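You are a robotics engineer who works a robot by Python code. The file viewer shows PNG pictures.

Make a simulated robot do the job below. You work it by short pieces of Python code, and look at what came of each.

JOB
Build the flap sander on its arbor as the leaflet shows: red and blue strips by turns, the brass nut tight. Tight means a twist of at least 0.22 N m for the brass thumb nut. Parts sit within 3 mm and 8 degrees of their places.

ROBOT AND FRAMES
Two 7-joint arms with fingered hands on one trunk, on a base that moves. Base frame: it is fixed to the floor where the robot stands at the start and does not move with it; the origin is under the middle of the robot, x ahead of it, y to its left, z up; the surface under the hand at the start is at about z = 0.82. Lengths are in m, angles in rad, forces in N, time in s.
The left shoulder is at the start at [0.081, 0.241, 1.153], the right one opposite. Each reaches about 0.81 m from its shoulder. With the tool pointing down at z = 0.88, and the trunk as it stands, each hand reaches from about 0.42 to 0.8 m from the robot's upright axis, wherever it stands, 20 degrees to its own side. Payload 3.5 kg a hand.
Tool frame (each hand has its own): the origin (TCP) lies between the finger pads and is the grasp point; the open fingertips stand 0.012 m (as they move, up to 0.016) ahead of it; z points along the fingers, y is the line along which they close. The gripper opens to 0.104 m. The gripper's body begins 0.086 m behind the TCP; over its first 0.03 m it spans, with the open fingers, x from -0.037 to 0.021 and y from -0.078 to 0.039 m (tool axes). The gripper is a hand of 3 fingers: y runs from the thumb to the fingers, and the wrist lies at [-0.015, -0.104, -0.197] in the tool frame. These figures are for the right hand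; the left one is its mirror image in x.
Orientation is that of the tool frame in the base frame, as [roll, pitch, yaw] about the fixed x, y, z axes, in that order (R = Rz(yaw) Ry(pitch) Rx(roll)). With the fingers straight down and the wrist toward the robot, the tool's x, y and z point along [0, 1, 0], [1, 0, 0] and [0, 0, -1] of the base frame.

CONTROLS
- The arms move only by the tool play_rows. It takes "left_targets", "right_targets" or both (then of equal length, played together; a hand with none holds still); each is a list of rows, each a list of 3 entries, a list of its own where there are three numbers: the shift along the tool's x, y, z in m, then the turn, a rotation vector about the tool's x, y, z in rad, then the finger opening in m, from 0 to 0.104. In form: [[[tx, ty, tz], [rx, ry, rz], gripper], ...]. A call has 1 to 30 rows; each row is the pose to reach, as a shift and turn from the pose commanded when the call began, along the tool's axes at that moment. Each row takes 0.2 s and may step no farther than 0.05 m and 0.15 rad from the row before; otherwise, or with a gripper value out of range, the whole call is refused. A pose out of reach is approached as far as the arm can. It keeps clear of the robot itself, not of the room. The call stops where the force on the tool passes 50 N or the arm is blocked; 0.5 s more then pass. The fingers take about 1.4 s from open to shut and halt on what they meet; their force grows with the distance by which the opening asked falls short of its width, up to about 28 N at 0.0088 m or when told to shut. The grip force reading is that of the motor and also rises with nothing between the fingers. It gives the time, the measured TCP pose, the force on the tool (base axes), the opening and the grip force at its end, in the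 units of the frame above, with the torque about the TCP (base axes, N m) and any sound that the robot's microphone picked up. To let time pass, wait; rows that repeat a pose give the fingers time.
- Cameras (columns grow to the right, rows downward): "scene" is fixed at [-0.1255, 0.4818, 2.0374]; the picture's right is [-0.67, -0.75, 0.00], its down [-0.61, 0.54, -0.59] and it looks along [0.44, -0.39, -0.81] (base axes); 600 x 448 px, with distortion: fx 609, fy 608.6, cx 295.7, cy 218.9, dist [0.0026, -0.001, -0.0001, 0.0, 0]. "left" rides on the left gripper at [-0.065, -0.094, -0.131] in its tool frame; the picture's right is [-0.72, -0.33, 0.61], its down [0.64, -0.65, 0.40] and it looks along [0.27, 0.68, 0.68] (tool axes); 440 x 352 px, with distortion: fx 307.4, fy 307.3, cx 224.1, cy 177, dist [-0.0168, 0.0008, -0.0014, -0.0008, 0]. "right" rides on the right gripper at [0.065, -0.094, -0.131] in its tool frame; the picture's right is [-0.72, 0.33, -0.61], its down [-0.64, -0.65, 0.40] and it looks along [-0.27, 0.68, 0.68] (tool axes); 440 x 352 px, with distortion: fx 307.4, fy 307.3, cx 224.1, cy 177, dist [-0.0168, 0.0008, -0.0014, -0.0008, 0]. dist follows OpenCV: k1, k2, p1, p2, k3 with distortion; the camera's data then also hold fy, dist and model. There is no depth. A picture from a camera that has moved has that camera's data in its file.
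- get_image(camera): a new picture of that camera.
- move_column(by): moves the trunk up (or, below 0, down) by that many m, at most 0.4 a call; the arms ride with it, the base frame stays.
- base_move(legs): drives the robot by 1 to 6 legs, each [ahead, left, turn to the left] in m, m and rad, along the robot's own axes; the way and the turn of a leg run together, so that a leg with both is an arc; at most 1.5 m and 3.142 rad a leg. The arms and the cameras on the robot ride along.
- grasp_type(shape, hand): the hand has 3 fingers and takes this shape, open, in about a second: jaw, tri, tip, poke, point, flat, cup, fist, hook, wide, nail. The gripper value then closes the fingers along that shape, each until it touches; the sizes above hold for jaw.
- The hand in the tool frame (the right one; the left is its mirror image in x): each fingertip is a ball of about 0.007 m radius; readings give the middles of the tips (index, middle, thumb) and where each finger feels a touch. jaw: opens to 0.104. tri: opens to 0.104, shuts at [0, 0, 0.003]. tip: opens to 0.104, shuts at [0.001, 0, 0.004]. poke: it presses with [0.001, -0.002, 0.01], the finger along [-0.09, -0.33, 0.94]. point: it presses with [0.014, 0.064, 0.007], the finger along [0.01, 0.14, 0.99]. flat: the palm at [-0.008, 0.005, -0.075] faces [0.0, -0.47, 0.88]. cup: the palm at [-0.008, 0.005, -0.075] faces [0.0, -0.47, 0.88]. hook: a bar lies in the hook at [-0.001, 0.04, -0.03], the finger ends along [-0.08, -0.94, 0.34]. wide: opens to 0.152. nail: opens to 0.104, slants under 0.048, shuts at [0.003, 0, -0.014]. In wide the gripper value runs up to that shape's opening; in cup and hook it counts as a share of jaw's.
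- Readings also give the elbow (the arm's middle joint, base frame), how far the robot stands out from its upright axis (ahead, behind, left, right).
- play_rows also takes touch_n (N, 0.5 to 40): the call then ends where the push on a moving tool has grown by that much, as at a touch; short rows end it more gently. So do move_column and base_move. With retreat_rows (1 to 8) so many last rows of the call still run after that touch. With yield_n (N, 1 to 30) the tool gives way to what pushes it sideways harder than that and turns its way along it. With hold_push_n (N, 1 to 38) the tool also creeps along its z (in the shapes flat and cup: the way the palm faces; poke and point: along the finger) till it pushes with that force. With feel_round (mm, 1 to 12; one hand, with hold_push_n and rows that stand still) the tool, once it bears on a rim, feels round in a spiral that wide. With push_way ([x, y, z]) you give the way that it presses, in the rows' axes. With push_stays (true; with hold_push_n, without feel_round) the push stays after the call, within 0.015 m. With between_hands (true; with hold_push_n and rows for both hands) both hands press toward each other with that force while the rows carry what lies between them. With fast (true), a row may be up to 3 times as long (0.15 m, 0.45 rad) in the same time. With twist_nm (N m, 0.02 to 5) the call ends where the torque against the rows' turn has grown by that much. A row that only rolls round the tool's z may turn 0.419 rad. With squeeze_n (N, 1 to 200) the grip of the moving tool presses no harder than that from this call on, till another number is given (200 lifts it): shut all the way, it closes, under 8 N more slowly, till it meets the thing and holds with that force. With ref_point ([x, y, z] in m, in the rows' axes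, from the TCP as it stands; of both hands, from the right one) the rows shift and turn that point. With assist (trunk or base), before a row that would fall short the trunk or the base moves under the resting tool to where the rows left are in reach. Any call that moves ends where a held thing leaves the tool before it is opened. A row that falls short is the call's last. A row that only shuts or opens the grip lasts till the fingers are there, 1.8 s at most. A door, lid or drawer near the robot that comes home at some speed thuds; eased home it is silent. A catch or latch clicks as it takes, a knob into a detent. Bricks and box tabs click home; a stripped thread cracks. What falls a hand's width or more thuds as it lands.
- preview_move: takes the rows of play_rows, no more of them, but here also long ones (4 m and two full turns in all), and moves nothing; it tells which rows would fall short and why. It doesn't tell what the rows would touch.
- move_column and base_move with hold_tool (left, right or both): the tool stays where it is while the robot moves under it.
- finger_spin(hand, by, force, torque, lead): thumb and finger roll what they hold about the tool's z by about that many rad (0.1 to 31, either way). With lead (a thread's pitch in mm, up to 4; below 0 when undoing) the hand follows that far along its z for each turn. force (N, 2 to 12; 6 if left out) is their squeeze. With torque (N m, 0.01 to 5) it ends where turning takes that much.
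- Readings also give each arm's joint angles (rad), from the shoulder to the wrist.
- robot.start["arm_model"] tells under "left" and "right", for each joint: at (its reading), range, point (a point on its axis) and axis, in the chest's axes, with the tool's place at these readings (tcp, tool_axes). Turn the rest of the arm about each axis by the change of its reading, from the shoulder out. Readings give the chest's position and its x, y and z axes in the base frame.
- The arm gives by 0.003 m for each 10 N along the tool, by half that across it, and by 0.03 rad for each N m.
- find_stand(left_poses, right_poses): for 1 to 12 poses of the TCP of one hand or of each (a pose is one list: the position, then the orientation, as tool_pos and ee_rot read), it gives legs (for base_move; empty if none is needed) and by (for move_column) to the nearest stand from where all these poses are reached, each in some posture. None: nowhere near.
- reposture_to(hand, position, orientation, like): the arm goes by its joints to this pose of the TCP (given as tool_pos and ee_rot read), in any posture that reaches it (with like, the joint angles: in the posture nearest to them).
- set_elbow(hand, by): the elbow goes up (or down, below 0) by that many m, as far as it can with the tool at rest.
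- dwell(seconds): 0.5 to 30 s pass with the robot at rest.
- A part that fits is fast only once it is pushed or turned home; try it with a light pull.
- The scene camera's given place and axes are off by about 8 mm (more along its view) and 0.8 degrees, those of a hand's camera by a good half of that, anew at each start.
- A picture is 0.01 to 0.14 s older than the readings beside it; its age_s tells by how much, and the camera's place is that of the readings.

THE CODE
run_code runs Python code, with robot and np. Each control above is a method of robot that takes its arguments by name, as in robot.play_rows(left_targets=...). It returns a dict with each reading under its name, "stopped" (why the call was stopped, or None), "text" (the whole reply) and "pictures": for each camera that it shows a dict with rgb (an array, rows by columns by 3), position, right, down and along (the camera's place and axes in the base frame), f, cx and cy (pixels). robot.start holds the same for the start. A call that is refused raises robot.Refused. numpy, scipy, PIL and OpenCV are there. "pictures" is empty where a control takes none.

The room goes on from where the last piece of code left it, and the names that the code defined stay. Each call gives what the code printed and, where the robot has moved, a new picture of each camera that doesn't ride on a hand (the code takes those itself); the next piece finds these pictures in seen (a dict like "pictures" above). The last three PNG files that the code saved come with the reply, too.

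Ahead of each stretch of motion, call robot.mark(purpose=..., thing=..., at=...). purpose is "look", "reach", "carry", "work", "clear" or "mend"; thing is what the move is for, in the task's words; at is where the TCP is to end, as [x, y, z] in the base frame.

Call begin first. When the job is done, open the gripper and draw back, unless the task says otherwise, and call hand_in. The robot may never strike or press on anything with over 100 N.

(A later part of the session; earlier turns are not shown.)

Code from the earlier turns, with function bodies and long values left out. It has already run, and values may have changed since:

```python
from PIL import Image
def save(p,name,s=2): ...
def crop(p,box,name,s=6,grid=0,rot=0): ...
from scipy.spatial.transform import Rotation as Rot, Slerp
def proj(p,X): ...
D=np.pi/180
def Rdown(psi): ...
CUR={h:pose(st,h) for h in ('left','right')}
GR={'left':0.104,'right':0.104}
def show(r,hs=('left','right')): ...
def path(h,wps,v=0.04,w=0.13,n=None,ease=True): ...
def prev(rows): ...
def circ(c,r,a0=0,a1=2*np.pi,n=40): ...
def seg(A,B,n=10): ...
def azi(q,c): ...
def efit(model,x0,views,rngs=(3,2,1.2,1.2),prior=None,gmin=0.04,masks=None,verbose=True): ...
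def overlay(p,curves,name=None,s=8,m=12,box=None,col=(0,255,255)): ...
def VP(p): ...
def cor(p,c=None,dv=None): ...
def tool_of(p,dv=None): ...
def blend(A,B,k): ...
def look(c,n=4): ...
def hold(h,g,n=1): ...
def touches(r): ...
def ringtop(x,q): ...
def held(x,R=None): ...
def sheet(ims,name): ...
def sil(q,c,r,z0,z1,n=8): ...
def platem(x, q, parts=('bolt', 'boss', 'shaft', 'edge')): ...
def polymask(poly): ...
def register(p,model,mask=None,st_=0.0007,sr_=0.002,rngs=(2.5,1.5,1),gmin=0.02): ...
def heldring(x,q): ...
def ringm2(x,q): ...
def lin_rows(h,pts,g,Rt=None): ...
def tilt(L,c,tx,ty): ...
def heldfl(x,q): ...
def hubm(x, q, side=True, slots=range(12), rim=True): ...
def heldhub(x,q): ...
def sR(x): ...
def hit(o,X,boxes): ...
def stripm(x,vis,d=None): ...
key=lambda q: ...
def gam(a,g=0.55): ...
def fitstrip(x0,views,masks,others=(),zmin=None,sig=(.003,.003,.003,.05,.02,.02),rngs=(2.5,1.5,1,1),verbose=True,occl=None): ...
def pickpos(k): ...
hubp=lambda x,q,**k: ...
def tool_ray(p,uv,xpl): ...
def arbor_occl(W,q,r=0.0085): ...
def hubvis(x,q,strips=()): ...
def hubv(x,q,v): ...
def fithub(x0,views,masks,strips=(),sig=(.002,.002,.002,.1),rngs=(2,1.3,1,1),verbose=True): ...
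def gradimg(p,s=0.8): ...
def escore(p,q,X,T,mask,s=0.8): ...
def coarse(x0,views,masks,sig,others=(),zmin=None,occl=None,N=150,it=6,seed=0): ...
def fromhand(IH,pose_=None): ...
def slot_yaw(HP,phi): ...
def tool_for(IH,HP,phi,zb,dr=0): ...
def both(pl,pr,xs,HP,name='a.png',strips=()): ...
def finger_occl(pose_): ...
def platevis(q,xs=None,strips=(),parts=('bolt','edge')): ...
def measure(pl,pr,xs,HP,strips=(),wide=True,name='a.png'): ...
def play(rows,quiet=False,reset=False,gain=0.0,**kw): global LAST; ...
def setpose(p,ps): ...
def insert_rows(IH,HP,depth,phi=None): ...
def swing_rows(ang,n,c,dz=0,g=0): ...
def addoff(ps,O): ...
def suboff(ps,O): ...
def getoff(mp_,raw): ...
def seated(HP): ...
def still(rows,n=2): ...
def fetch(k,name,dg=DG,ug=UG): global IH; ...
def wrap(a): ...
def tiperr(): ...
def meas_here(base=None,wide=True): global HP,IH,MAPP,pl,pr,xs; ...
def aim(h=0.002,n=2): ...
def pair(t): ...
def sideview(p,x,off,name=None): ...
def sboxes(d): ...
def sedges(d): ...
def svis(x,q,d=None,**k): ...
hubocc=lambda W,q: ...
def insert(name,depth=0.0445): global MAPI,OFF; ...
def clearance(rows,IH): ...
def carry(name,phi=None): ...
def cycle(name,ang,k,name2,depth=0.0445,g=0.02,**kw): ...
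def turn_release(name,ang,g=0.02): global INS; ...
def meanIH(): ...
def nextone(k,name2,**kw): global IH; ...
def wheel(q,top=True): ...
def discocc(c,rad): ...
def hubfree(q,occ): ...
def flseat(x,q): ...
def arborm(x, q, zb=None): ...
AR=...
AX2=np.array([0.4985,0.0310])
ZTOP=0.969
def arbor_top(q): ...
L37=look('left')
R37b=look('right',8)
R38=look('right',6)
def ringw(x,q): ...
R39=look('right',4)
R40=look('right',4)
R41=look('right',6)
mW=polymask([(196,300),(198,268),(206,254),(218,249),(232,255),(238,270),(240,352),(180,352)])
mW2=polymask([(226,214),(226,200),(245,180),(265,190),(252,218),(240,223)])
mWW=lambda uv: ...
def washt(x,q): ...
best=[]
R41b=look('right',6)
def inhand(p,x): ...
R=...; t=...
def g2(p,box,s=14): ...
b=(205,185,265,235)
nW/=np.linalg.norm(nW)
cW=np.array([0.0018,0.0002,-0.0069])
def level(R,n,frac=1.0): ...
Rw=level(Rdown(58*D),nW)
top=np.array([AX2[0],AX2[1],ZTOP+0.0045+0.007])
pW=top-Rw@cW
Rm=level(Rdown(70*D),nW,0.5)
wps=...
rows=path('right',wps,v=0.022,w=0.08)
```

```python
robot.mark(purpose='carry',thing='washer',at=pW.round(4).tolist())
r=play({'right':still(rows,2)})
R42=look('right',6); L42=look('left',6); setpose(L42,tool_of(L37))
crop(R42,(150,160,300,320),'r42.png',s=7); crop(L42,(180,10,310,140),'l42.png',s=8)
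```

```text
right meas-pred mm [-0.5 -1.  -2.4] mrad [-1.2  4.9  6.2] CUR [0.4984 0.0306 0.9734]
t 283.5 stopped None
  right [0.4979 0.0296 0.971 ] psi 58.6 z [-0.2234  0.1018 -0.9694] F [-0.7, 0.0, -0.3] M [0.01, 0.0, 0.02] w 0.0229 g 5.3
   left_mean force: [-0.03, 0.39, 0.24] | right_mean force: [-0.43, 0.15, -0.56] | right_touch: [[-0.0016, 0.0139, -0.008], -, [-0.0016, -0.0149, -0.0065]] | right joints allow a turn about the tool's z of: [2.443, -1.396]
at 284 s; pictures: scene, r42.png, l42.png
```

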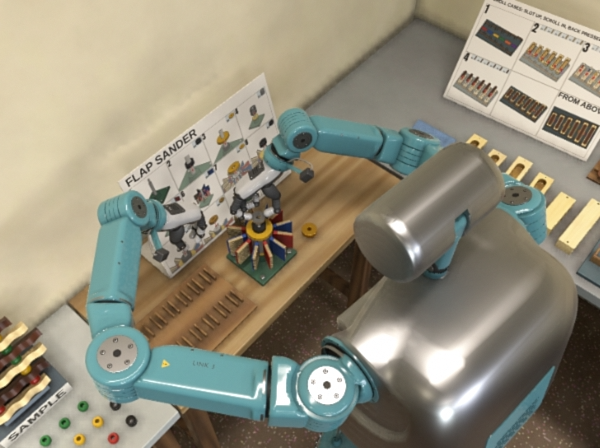

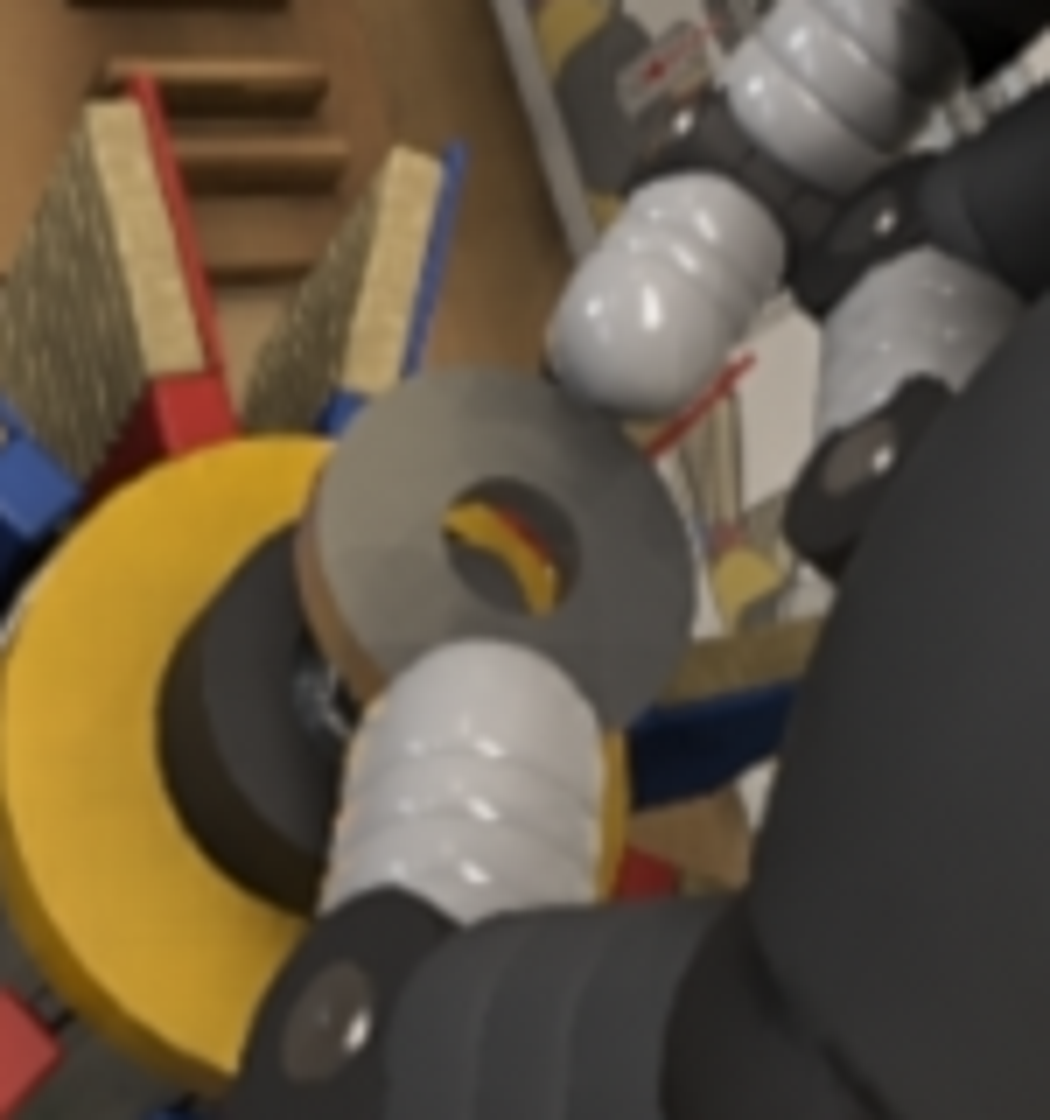

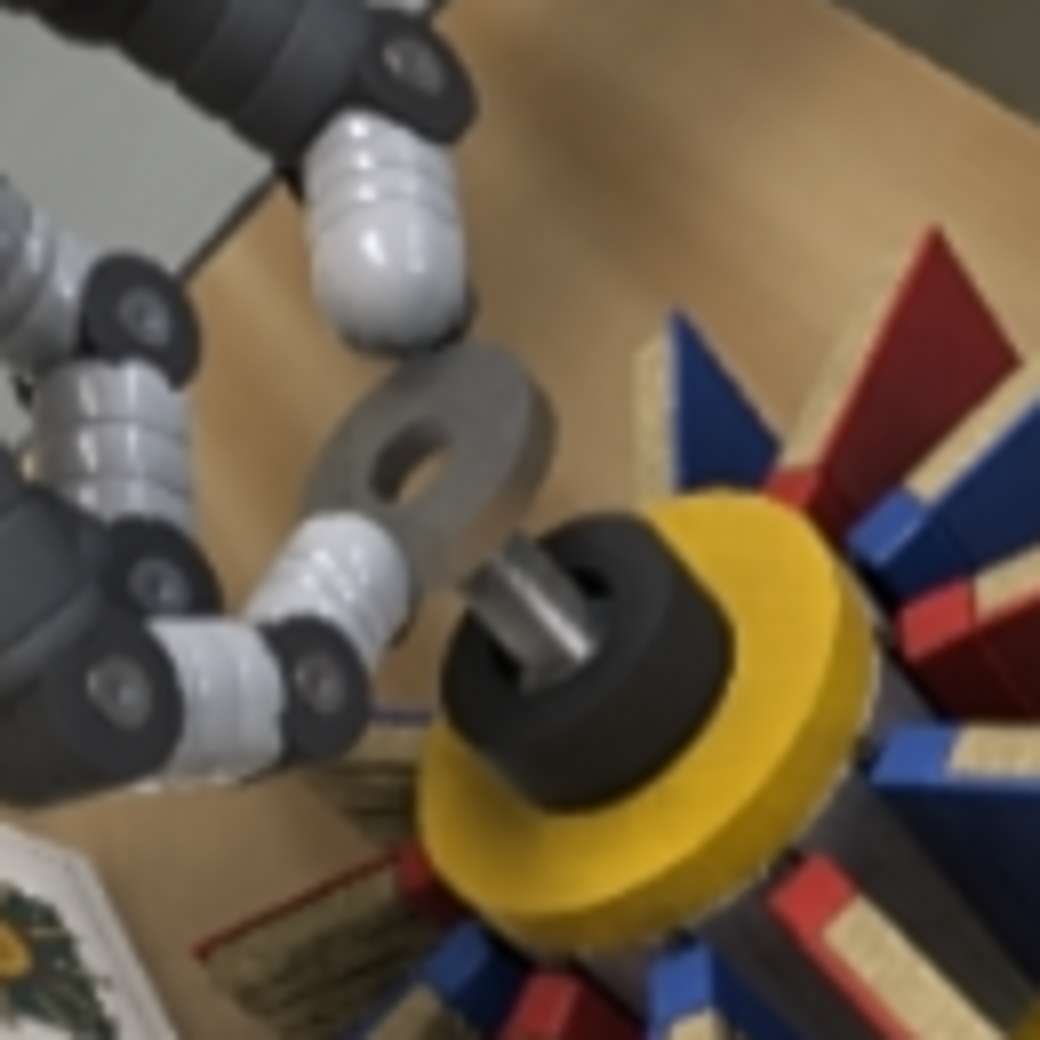

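```python
def P8(pts,box,s): return [(box[0]+u/s,box[1]+v/s) for u,v in pts]
bL=(180,10);bR=(150,160)
mLf=polymask(P8([(230,620),(300,500),(350,500),(410,540),(425,600),(385,720),(330,790),(0,820),(0,300)],bL,8))
mLspacer=polymask(P8([(440,590),(510,515),(555,540),(610,650),(520,705)],bL,8))
mRt=polymask(P8([(230,1120),(240,1000),(310,900),(330,750),(400,640),(500,625),(600,690),(620,890),(1050,890),(1050,1120)],bR,7))
mRi=polymask(P8([(535,370),(550,290),(680,160),(800,220),(700,410),(620,430)],bR,7))
mRw=polymask(P8([(280,560),(320,430),(400,350),(540,350),(700,480),(715,640),(640,740),(360,730)],bR,7))
def stack(x,q):  # flange cx,cy,z ; spacer cx,cy,z,ro
    c=x[:3];a=azi(q,c);s=x[3:6]
    return [circ(c,0.0292,a-2.3,a+2.3,50),circ(c-[0,0,0.0086],0.0292,a-1.1,a+1.1,16),circ(s,x[6],n=40),circ([s[0],s[1],c[2]],x[6],a-1.3,a+1.3,16)]
ST=efit(stack,[0.4989,0.0294,0.9349,0.4985,0.030,0.949,0.0155],[L42],masks=[lambda uv:mLf(uv)*mLspacer(uv)],prior=lambda x:np.array([(x[2]-0.935)/0.0002]))
dv=register(R42,lambda q:stack(ST,q),lambda uv:mRt(uv)*mRw(uv),st_=0.001,sr_=0.002,rngs=(3,2,1.2))
print(tool_of(R42)[0]-CUR['right'][0])
A3=efit(lambda x,q:arborm(x,q),AR,[L42],prior=lambda x:np.r_[(x[2:]-AR[2:])/0.0002,(x[1]-AR[1])/0.0005])
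def washt2(x,q):
    c=x[:3];a=azi(q,c); return tilt([circ(c,0.015,n=60),circ(c,0.0054,n=32),circ(c-[0,0,0.0045],0.015,a-1.3,a+1.3,14),circ(c-[0,0,0.0045],0.0054,a+2.3,a+4,8)],c,x[3],x[4])
WX=efit(washt2,np.r_[top,0,0],[L42,R42],masks=[mLf,lambda uv:mRt(uv)*mRi(uv)],rngs=(4,3,2,1.2,1.2))
print(inhand(R42,WX),WX[3:]/D)
a=overlay(L42,washt2(WX,cor(L42))+stack(ST,cor(L42))+arborm(A3,cor(L42)),'ovl.png',s=10,box=(205,35,300,135))
a=overlay(R42,washt2(WX,cor(R42))+stack(ST,cor(R42)),'ovr.png',s=9,box=(145,195,260,320))
```

```text
fit [0.4988 0.0296 0.935  0.4987 0.0296 0.9487 0.0159] n 101 mad 0.09
register right [ 0.51  0.61  0.2   0.17 -0.21  0.  ] sd [0.22 0.28 0.88 1.99 1.99 2.  ] n 35
[0.0005 0.0006 0.0002]
fit [0.4985 0.031  0.969  0.005  0.946  0.0082 0.0041] n 16 mad 0.15
fit [ 0.4999  0.0324  0.9788 -0.0603 -0.0583] n 117 mad 0.29
(array([ 0.0011,  0.0014, -0.0052]), array([ 0.3182, -0.0062, -0.948 ])) [-3.4567 -3.3414]
at 284 s; pictures: ovl.png, ovr.png
```

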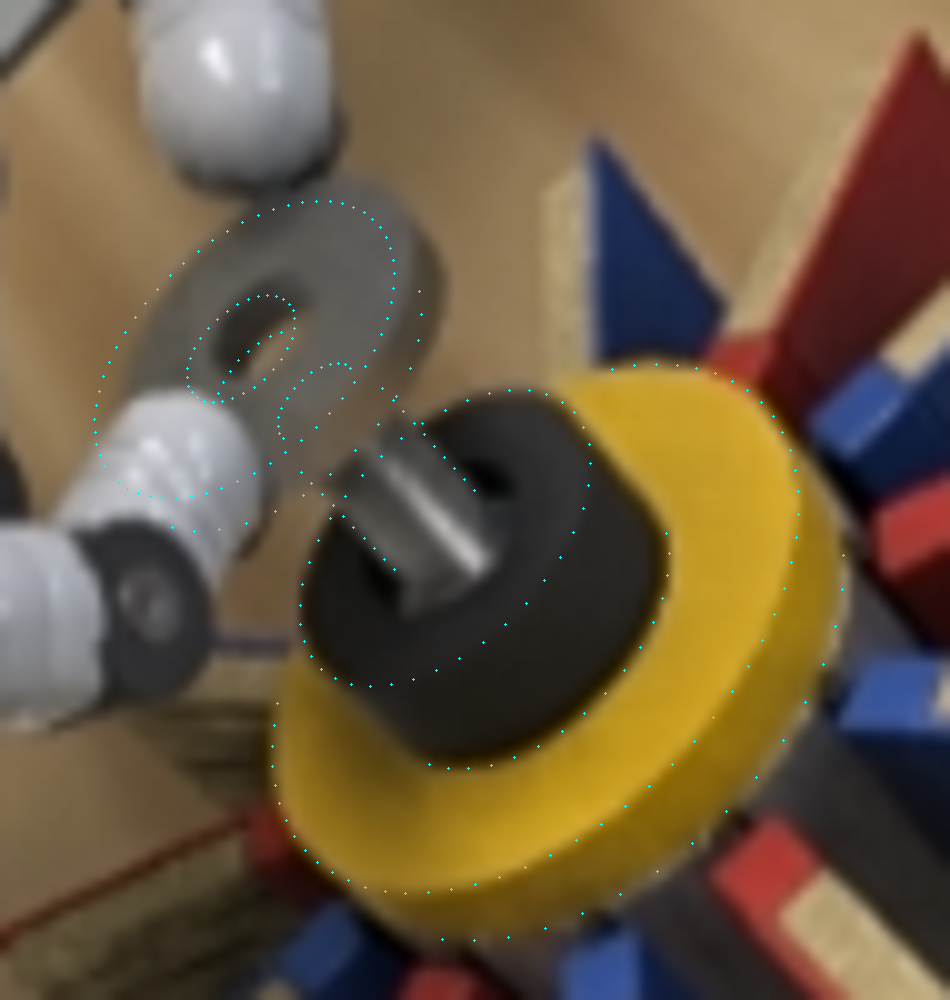

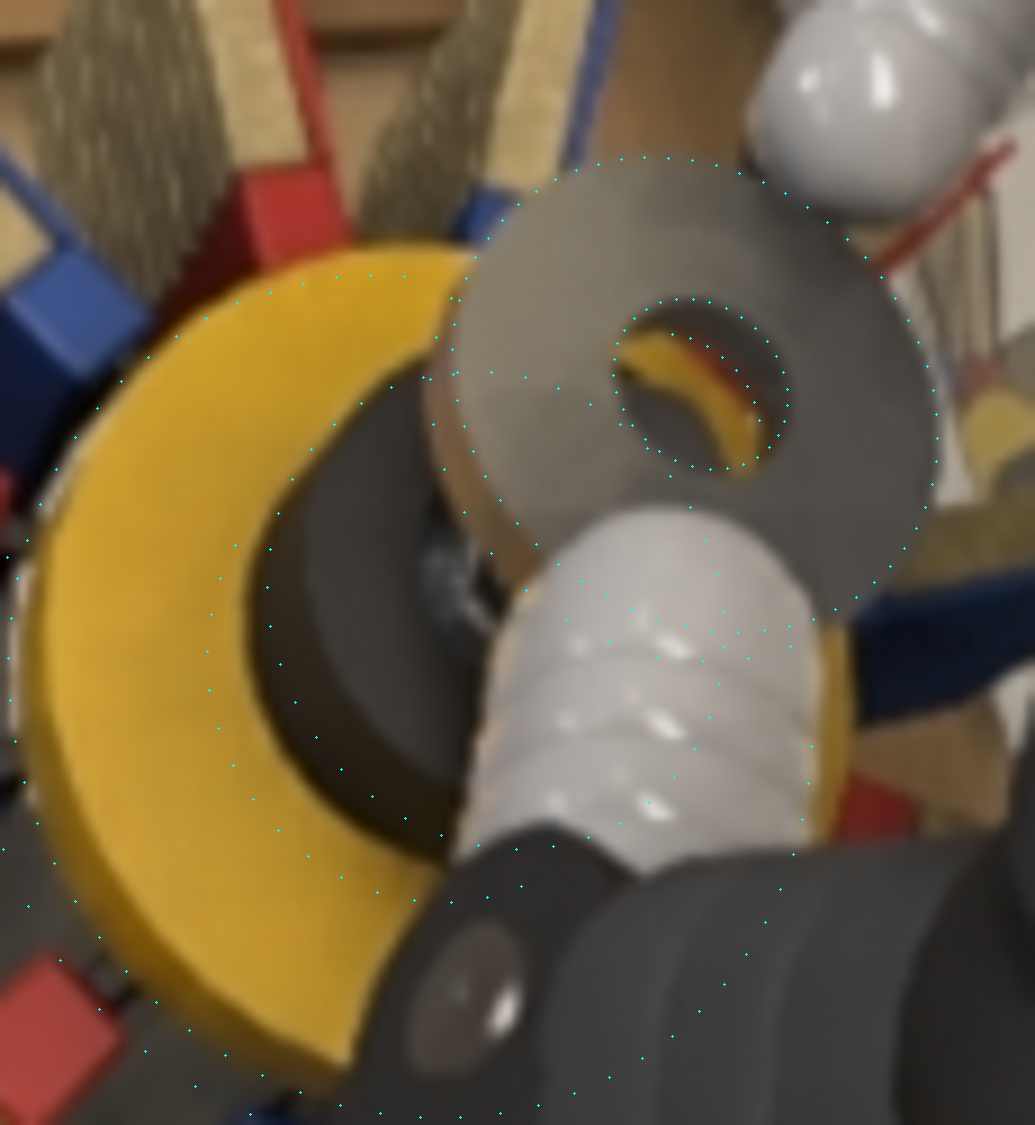

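```python
R42['dv']=np.zeros(6)
mRR=lambda uv:mRt(uv)*mRw(uv)
def stackR(x,q):
    c=x[:3];a=azi(q,c);s=x[3:6]
    return [circ(c,0.0292,a-2.3,a+2.3,70),circ(s,x[6],n=50),circ([s[0],s[1],c[2]],x[6],a-1.3,a+1.3,20)]
dv=register(R42,lambda q:stackR(ST,q),mRR,st_=0.0015,sr_=0.003,rngs=(3,3,2,1.2))
print(tool_of(R42)[0],tool_of(R42)[0]-CUR['right'][0])
WX=efit(washt2,np.r_[top-[0.001,0.001,0.002],0,0],[L42,R42],masks=[mLf,lambda uv:mRt(uv)*mRi(uv)],rngs=(4,3,2,1.2,1.2))
print(inhand(R42,WX),WX[3:]/D)
a=overlay(L42,washt2(WX,cor(L42))+stack(ST,cor(L42))+arborm(A3,cor(L42)),'ovl.png',s=10,box=(205,35,300,135))
a=overlay(R42,washt2(WX,cor(R42))+stack(ST,cor(R42)),'ovr.png',s=9,box=(145,195,260,320))
```

```text
register right [-0.51  0.56 -0.63  1.2   0.47  0.01] sd [0.16 0.18 0.48 2.82 2.83 3.  ] n 76
[0.4974 0.0302 0.9704] [-0.001  -0.0005 -0.003 ]
fit [ 0.4974  0.0304  0.9777 -0.0544 -0.0254] n 147 mad 0.16
(array([ 0.0019, -0.    , -0.0071]), array([ 0.2928,  0.0034, -0.9562])) [-3.1192 -1.4522]
at 284 s; pictures: ovl.png, ovr.png
```

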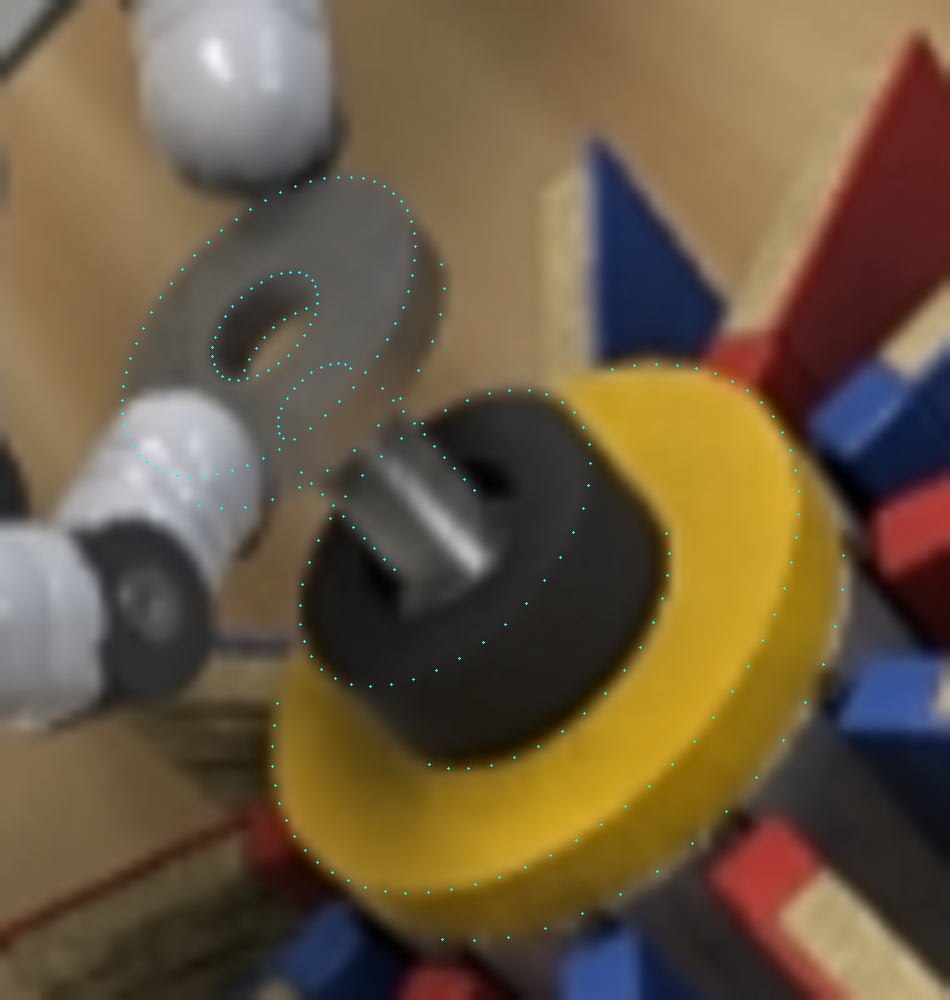

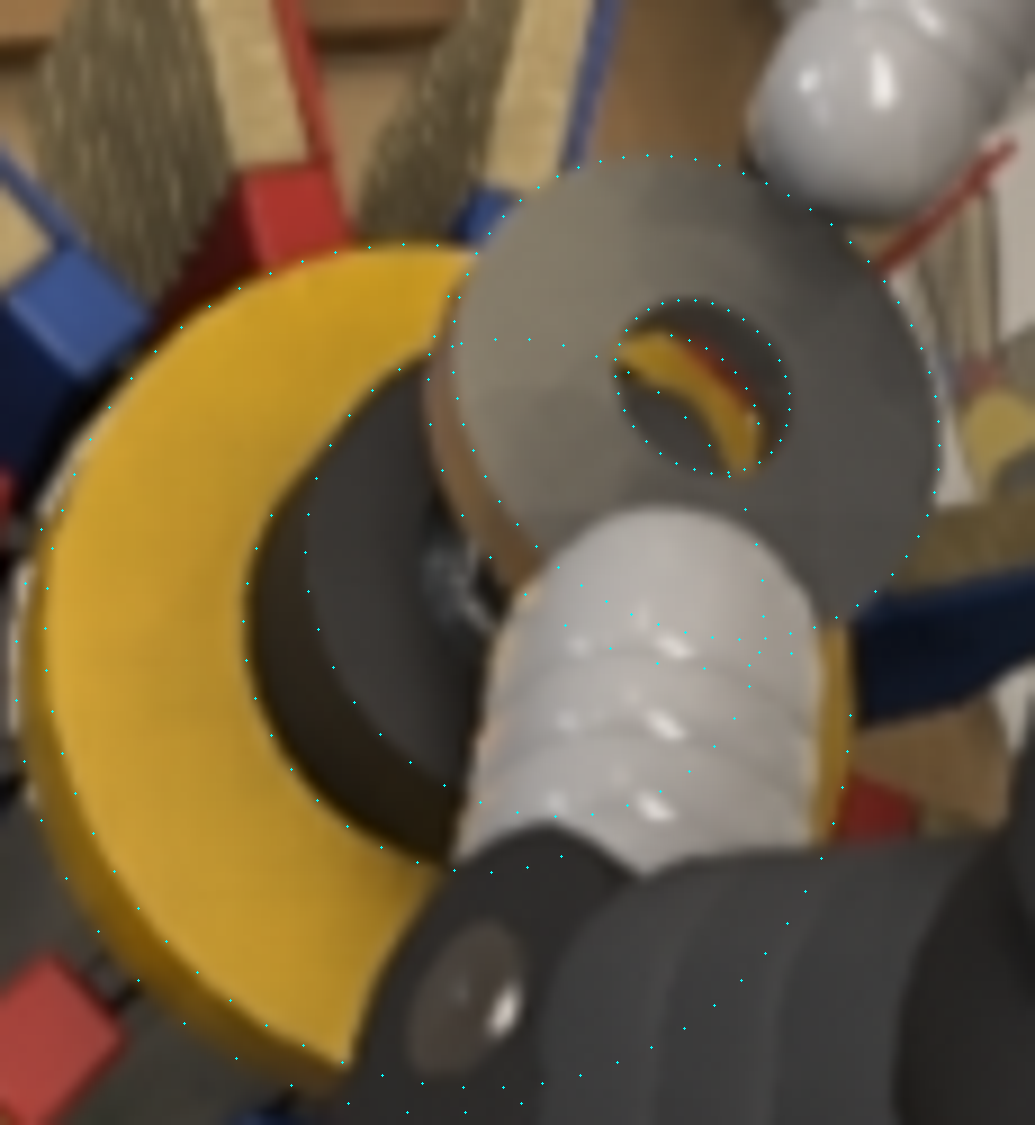

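```python
AXS=np.array([0.4986,0.0298])
cW,nW=inhand(R42,WX)
tR,RR=tool_of(R42)
Rc=level(RR,nW)@RR.T   # extra turn that levels the washer
Rt=Rc@CUR['right'][1]
newtop=np.array([*AXS,0.9753])
dp=(newtop-(Rc@RR)@cW)-tR
print(dp)
p1=CUR['right'][0]+dp
rows=lin_rows('right',[CUR['right'][0]+dp*[0.6,0.6,0.3],CUR['right'][0]+dp*[1,1,0.7],p1],0.0,Rt)
r=play({'right':still(rows,2)})
R43=look('right',6); L43=look('left',6); setpose(L43,tool_of(L37))
setpose(R43,(tR+dp,Rc@RR))
dv=register(R43,lambda q:stackR(ST,q),mRR,st_=0.001,sr_=0.002,rngs=(3,2,1.2))
mLf2=polymask(P8([(230,620),(300,510),(360,510),(425,560),(440,620),(395,740),(330,800),(0,830),(0,300)],bL,8))
WX=efit(washt2,np.r_[newtop,0,0],[L43,R43],masks=[mLf2,lambda uv:mRt(uv)*mRi(uv)],rngs=(3,2,1.2,1.2))
print(inhand(R43,WX),WX[3:]/D, tool_of(R43)[0])
a=overlay(L43,washt2(WX,cor(L43))+stack(ST,cor(L43))+arborm(A3,cor(L43)),'ovl.png',s=10,box=(205,35,300,135))
a=overlay(R43,washt2(WX,cor(R43))+stack(ST,cor(R43)),'ovr.png',s=9,box=(145,195,260,320))
```

```text
[ 0.001  -0.0002 -0.0024]
right meas-pred mm [-1.1  0.7 -1.6] mrad [-3.3  7.   6.3] CUR [0.4994 0.0304 0.971 ]
t 284.6 stopped None
  right [0.4983 0.0311 0.9694] psi 58.6 z [-0.25    0.1521 -0.9562] F [0.0, 0.0, 0.1] M [-0.01, -0.01, -0.01] w 0.0229 g 4.5
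   left_mean force: [-0.03, 0.08, -0.15] | right_mean force: [-0.37, -0.55, 0.23] | right_touch: [[-0.001, 0.0133, -0.0084], -, [-0.0021, -0.0144, -0.0077]] | right joints allow a turn about the tool's z of: [2.618, -1.396]
register right [ 0.04  0.19 -0.17  0.56  0.04  0.  ] sd [0.12 0.16 0.37 1.94 1.94 2.  ] n 75
fit [ 0.4987  0.03    0.9751  0.0038 -0.0066] n 147 mad 0.13
(array([ 0.0018, -0.    , -0.0071]), array([ 0.2966, -0.0028, -0.955 ])) [ 0.2154 -0.3783] [0.4984 0.0302 0.9678]
at 285 s; pictures: scene, ovl.png, ovr.png
```

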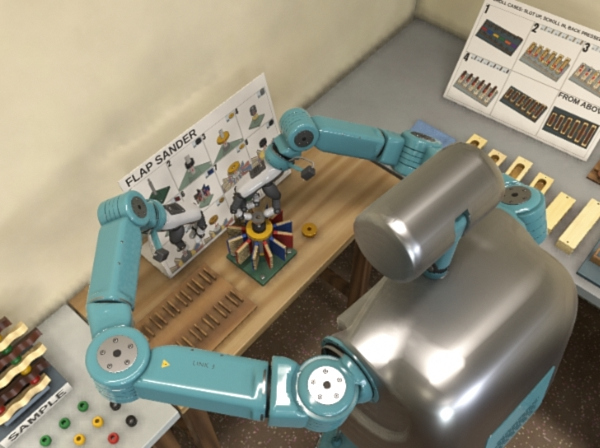

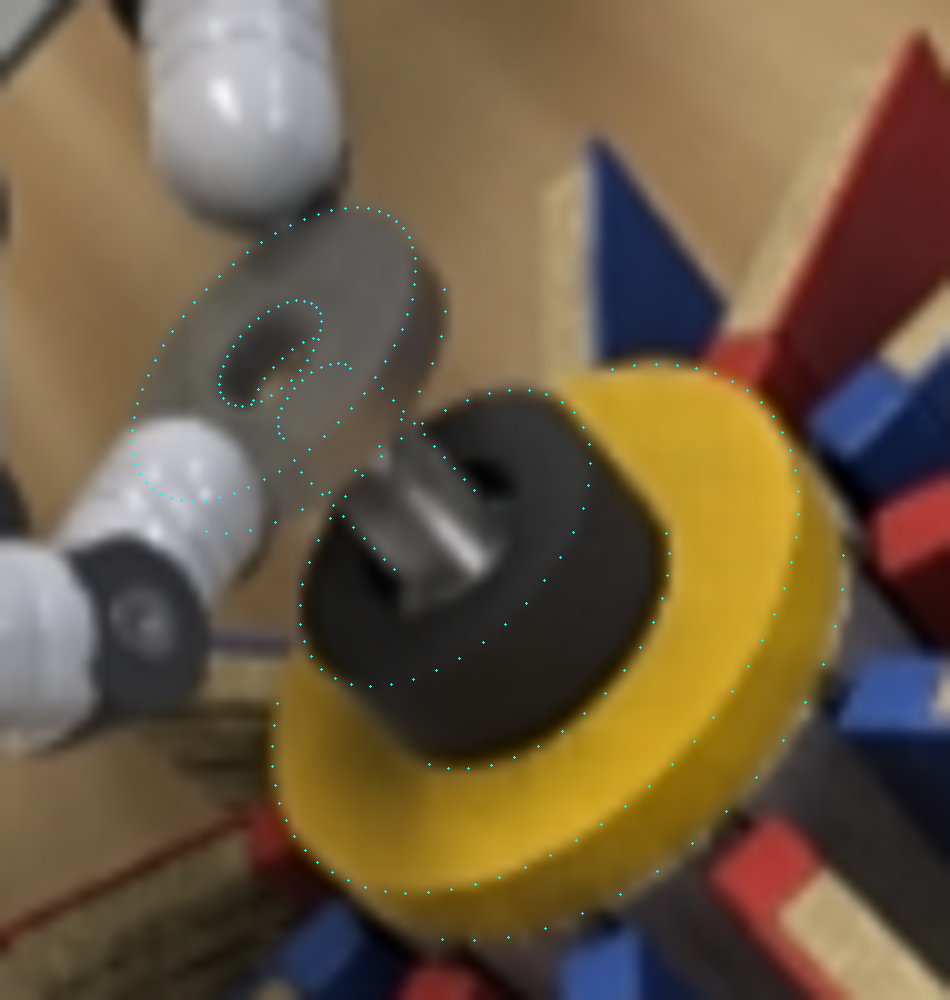

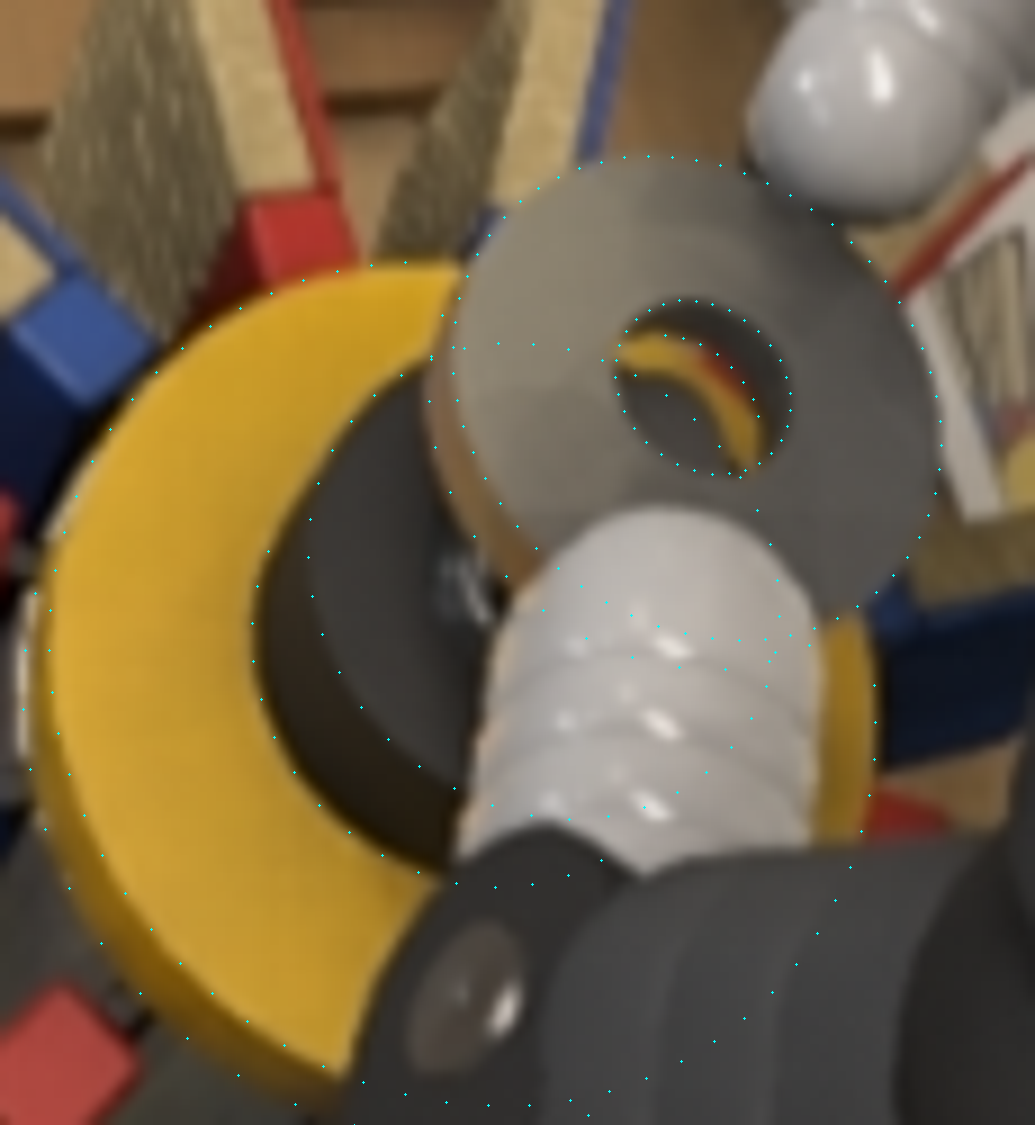

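```python
p0=CUR['right'][0].copy()
robot.mark(purpose='carry',thing='washer',at=[0.4984,0.0302,0.946])
zs=[0.0015,0.003,0.0045,0.0065,0.009,0.012,0.0155,0.0185,0.0205,0.0218]
r=play({'right':lin_rows('right',[p0-[0,0,z] for z in zs],0.0)},touch_n=2)
R44=look('right',6); L44=look('left',6); setpose(L44,tool_of(L37))
crop(R44,(150,160,300,320),'r42.png',s=7); crop(L44,(180,10,310,140),'l42.png',s=8)
```

```text
right meas-pred mm [-0.1  0.8 -1.4] mrad [-2.3  6.4  5.9] CUR [0.4994 0.0304 0.9492]
t 286.9 stopped None
  right [0.4993 0.0312 0.9478] psi 58.6 z [-0.2494  0.1531 -0.9562] F [0.0, 0.3, 0.6] M [-0.01, 0.02, 0.05] w 0.0229 g 5.3
   right_touch: [[-0.0015, 0.0141, -0.0082], -, [-0.0029, -0.0142, -0.0072]] | right joints allow a turn about the tool's z of: [2.618, -1.396]
at 287 s; pictures: scene, r42.png, l42.png
```

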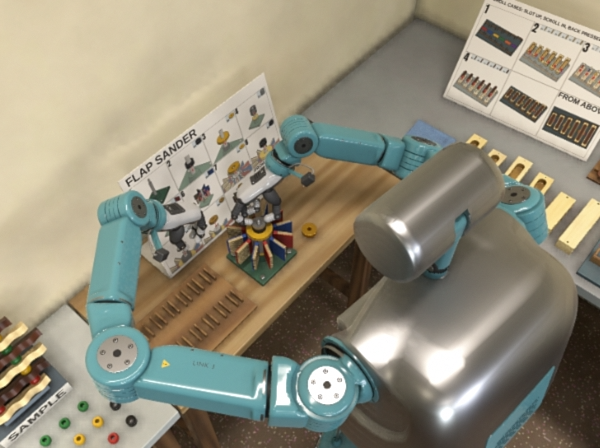

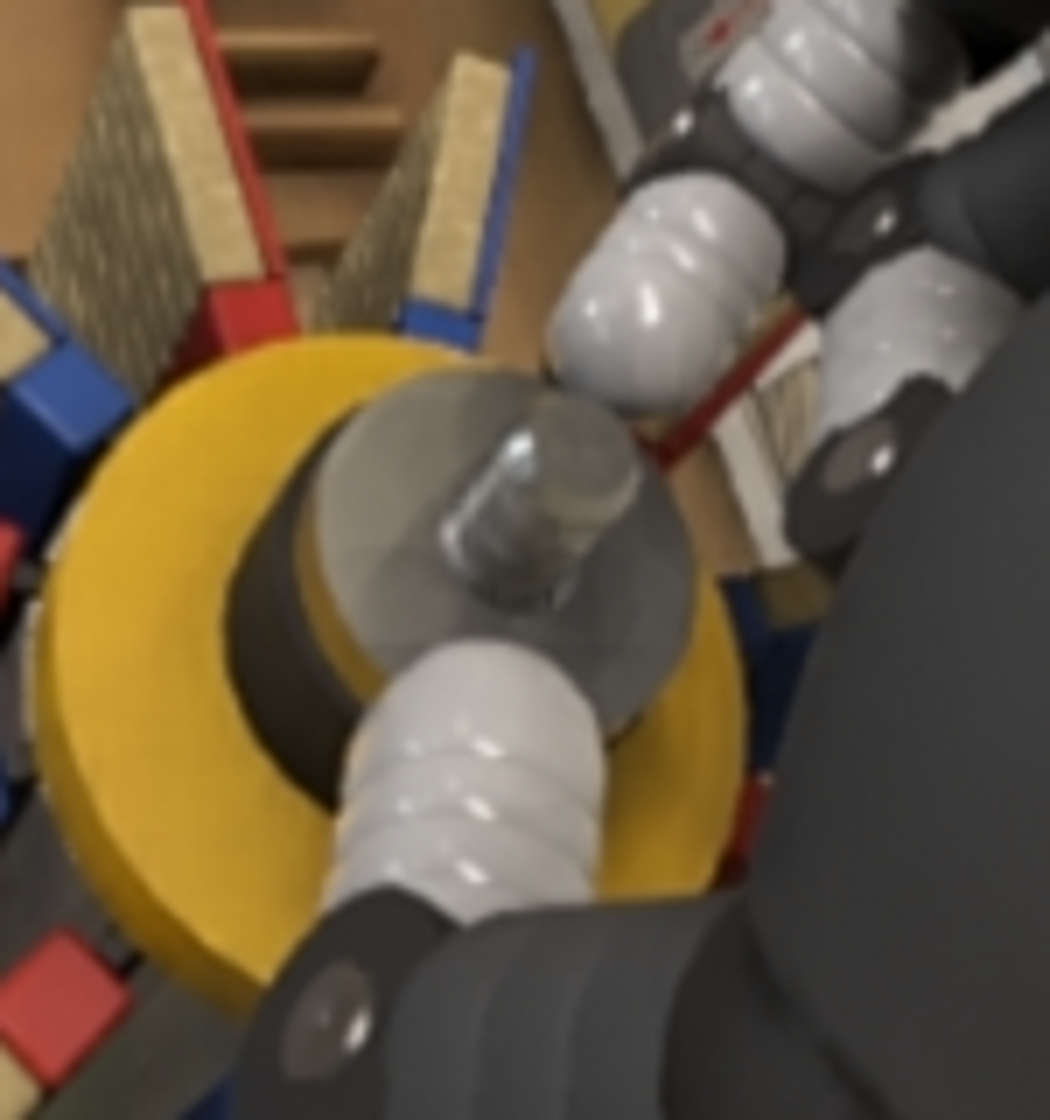

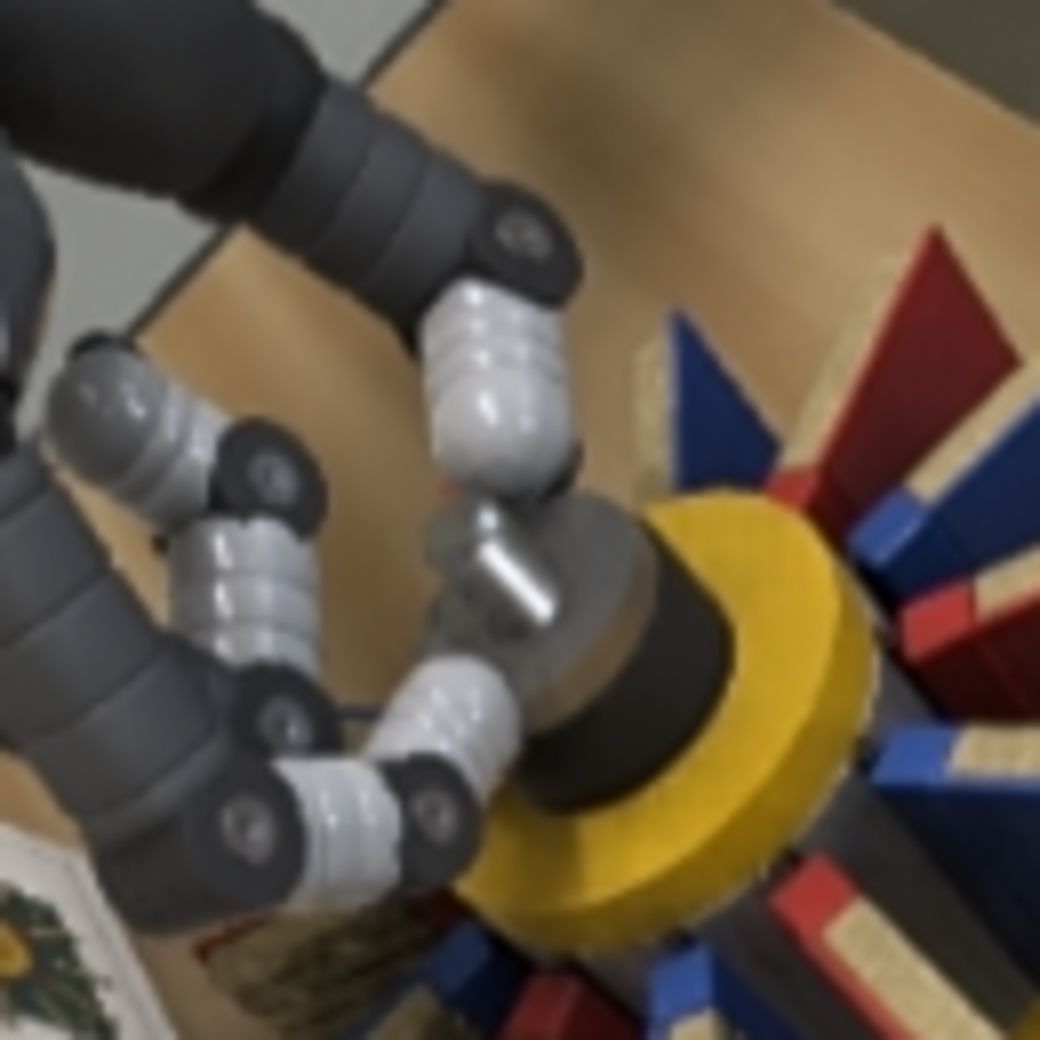

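```python
def gon(x,q,bottom=True):  # cx,cy,z,R(corner),ri,h,ang
    c=x[:3]; L=[circ(c,x[4],n=24)]; a=azi(q,c)
    V=[c+x[3]*np.array([np.cos(x[6]+k*np.pi/6),np.sin(x[6]+k*np.pi/6),0]) for k in range(13)]
    for k in range(12):
        A,B=V[k],V[k+1]; L.append(seg(A+0.12*(B-A),B-0.12*(B-A),5))
    if bottom:
        for k in range(12):
            if np.cos(GA+(k+.5)*np.pi/6-a)>0.25:
                A,B=V[k]-[0,0,x[5]],V[k+1]-[0,0,x[5]]; L.append(seg(A+0.12*(B-A),B-0.12*(B-A),4))
    return L
res=[]
for GA in (0.05,0.22,0.40):
    x=efit(gon,[0.4711,-0.0974,0.835,0.019,0.0053,0.012,GA],[R37b,R38],prior=lambda x:np.array([(x[2]-0.835)/0.0005]),rngs=(2.5,1.5,1,1)); res.append(x); print(x[6]/D)
GA=0.05
NX=res[0]
a=overlay(R37b,gon(NX,cor(R37b)),None,s=10,box=(45,80,125,155)); b=overlay(R38,gon(NX,cor(R38)),None,s=10,box=(45,0,125,75))
Image.fromarray(np.hstack([a,b])).save('nut.png')
```

```text
fit [ 0.4719 -0.1004  0.8387  0.0187  0.0052  0.0108  0.1523] n 185 mad 0.17
8.726939262800698
fit [ 0.4719 -0.1004  0.8387  0.0187  0.0052  0.0108  0.1555] n 185 mad 0.18
8.906884262678147
fit [ 0.4719 -0.1004  0.8387  0.0188  0.0052  0.0107  0.1647] n 180 mad 0.16
9.437433829142456
at 287 s; pictures: nut.png
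```

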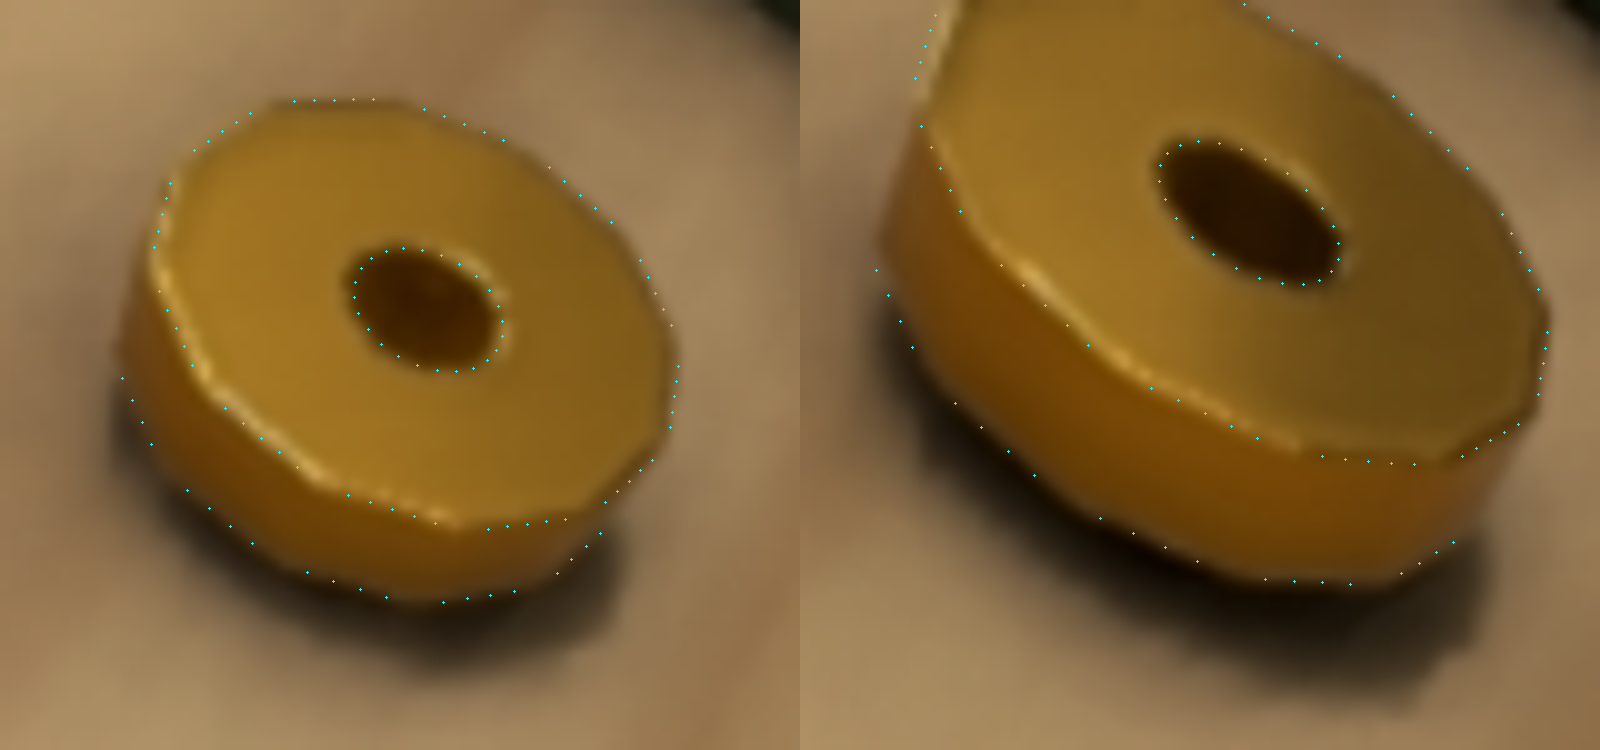

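```python
Rk=Rdown(24*D)
p0=CUR['right'][0].copy()
robot.mark(purpose='clear',thing='washer',at=[0.497,0.02,0.99])
r=play({'right':hold('right',0.040,1)},quiet=True); print(r['stopped'],r['right_width'])
Rcur=CUR['right'][1]
r=play({'right':lin_rows('right',[p0+[0,0,0.008],p0+[0,0,0.022],p0+[0,-0.002,0.038]],0.040)},quiet=True); print(r['stopped'])
L45=look('left',6); setpose(L45,tool_of(L37))
robot.mark(purpose='reach',thing='brass thumb nut',at=[0.471,-0.098,0.833])
wps=[([0.490,-0.03,0.992],level(Rdown(48*D),nW,0.65),0.045),([0.473,-0.092,0.955],level(Rdown(32*D),nW,0.2),0.06),([0.468,-0.102,0.890],Rk,0.07)]
rows=path('right',wps,v=0.033,w=0.11); print(len(rows)); _=prev({'right':rows})
crop(L45,(180,10,310,140),'l42.png',s=8)
```

```text
None 0.0402
None
8
every row is in reach
right fingertips at the last pose, as now bent (base frame): [[0.492, -0.089, 0.902], [0.468, -0.112, 0.937], [0.442, -0.113, 0.904]]
at 289 s; pictures: scene, l42.png
```

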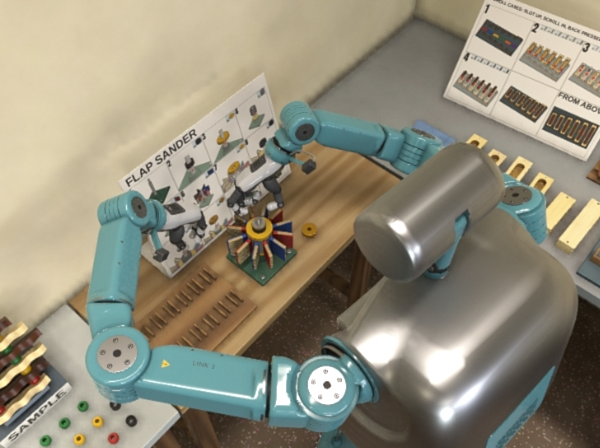

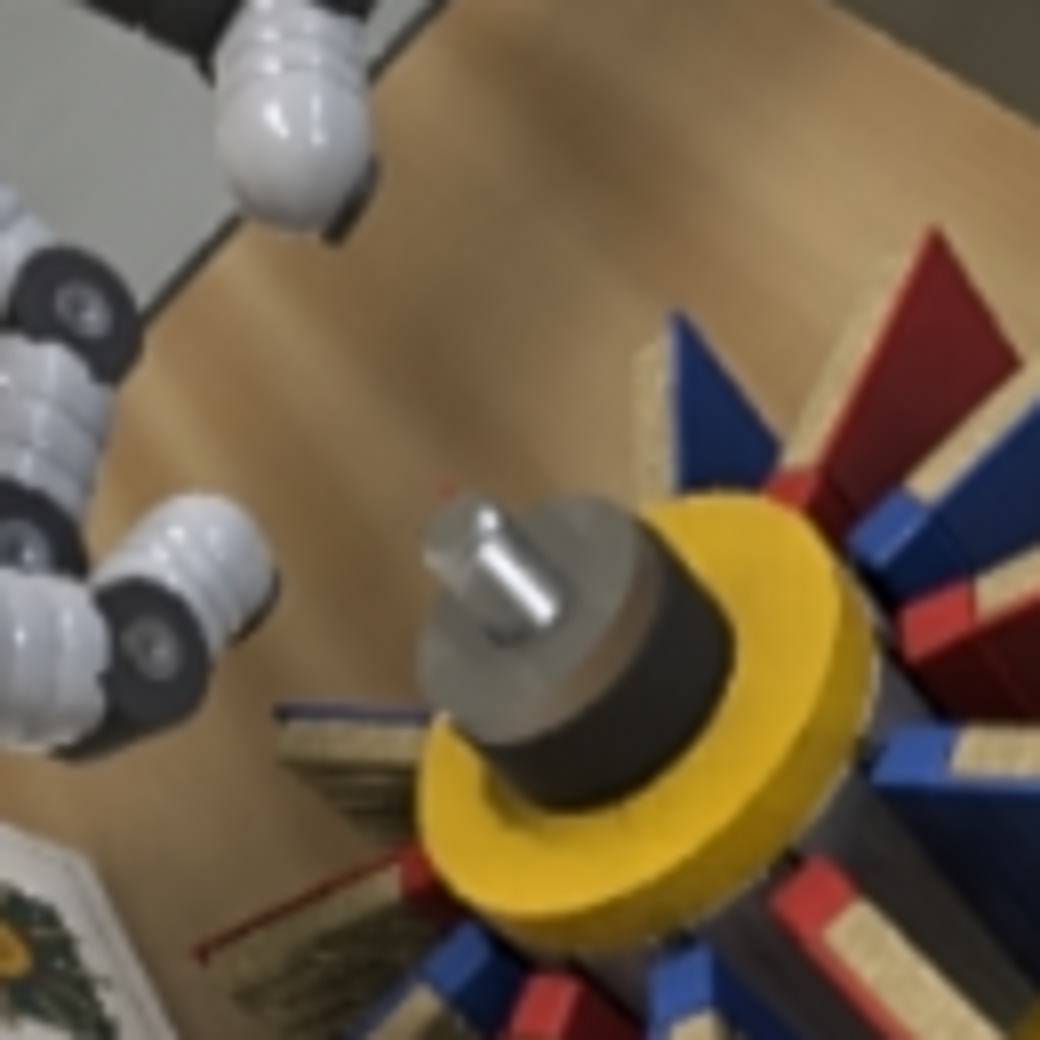

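```python
r=play({'right':rows})
r=robot.grasp_type(shape='tip',hand='right'); LAST=r; GR['right']=0.104; show(r,('right',)); print(r['right_fingertips'])
R46=look('right',8); save(R46,'r46.png',3)
```

```text
right meas-pred mm [-0.1 -0.4 -2.6] mrad [0.4 4.1 2.3] CUR [ 0.468 -0.102  0.89 ]
t 291.3 stopped None
  right [ 0.4679 -0.1024  0.8874] psi 24.1 z [-0.0041  0.0004 -1.    ] F [-0.6, 1.0, 0.1] M [0.01, -0.03, 0.0] w 0.0698 g 0.1
   right joints allow a turn about the tool's z of: [0.698, -3.84]
t 292.2 stopped None
  right [ 0.468  -0.1028  0.8878] psi 24.1 z [-0.0041  0.0004 -1.    ] F [-0.8, 0.5, -0.1] M [-0.01, -0.03, 0.01] w 0.0993 g 0.0
[[-0.0002, 0.0584, 0.0021], [-0.0086, -0.0045, -0.048], [-0.0002, -0.0589, 0.0029]]
at 292 s; pictures: scene, r46.png
```

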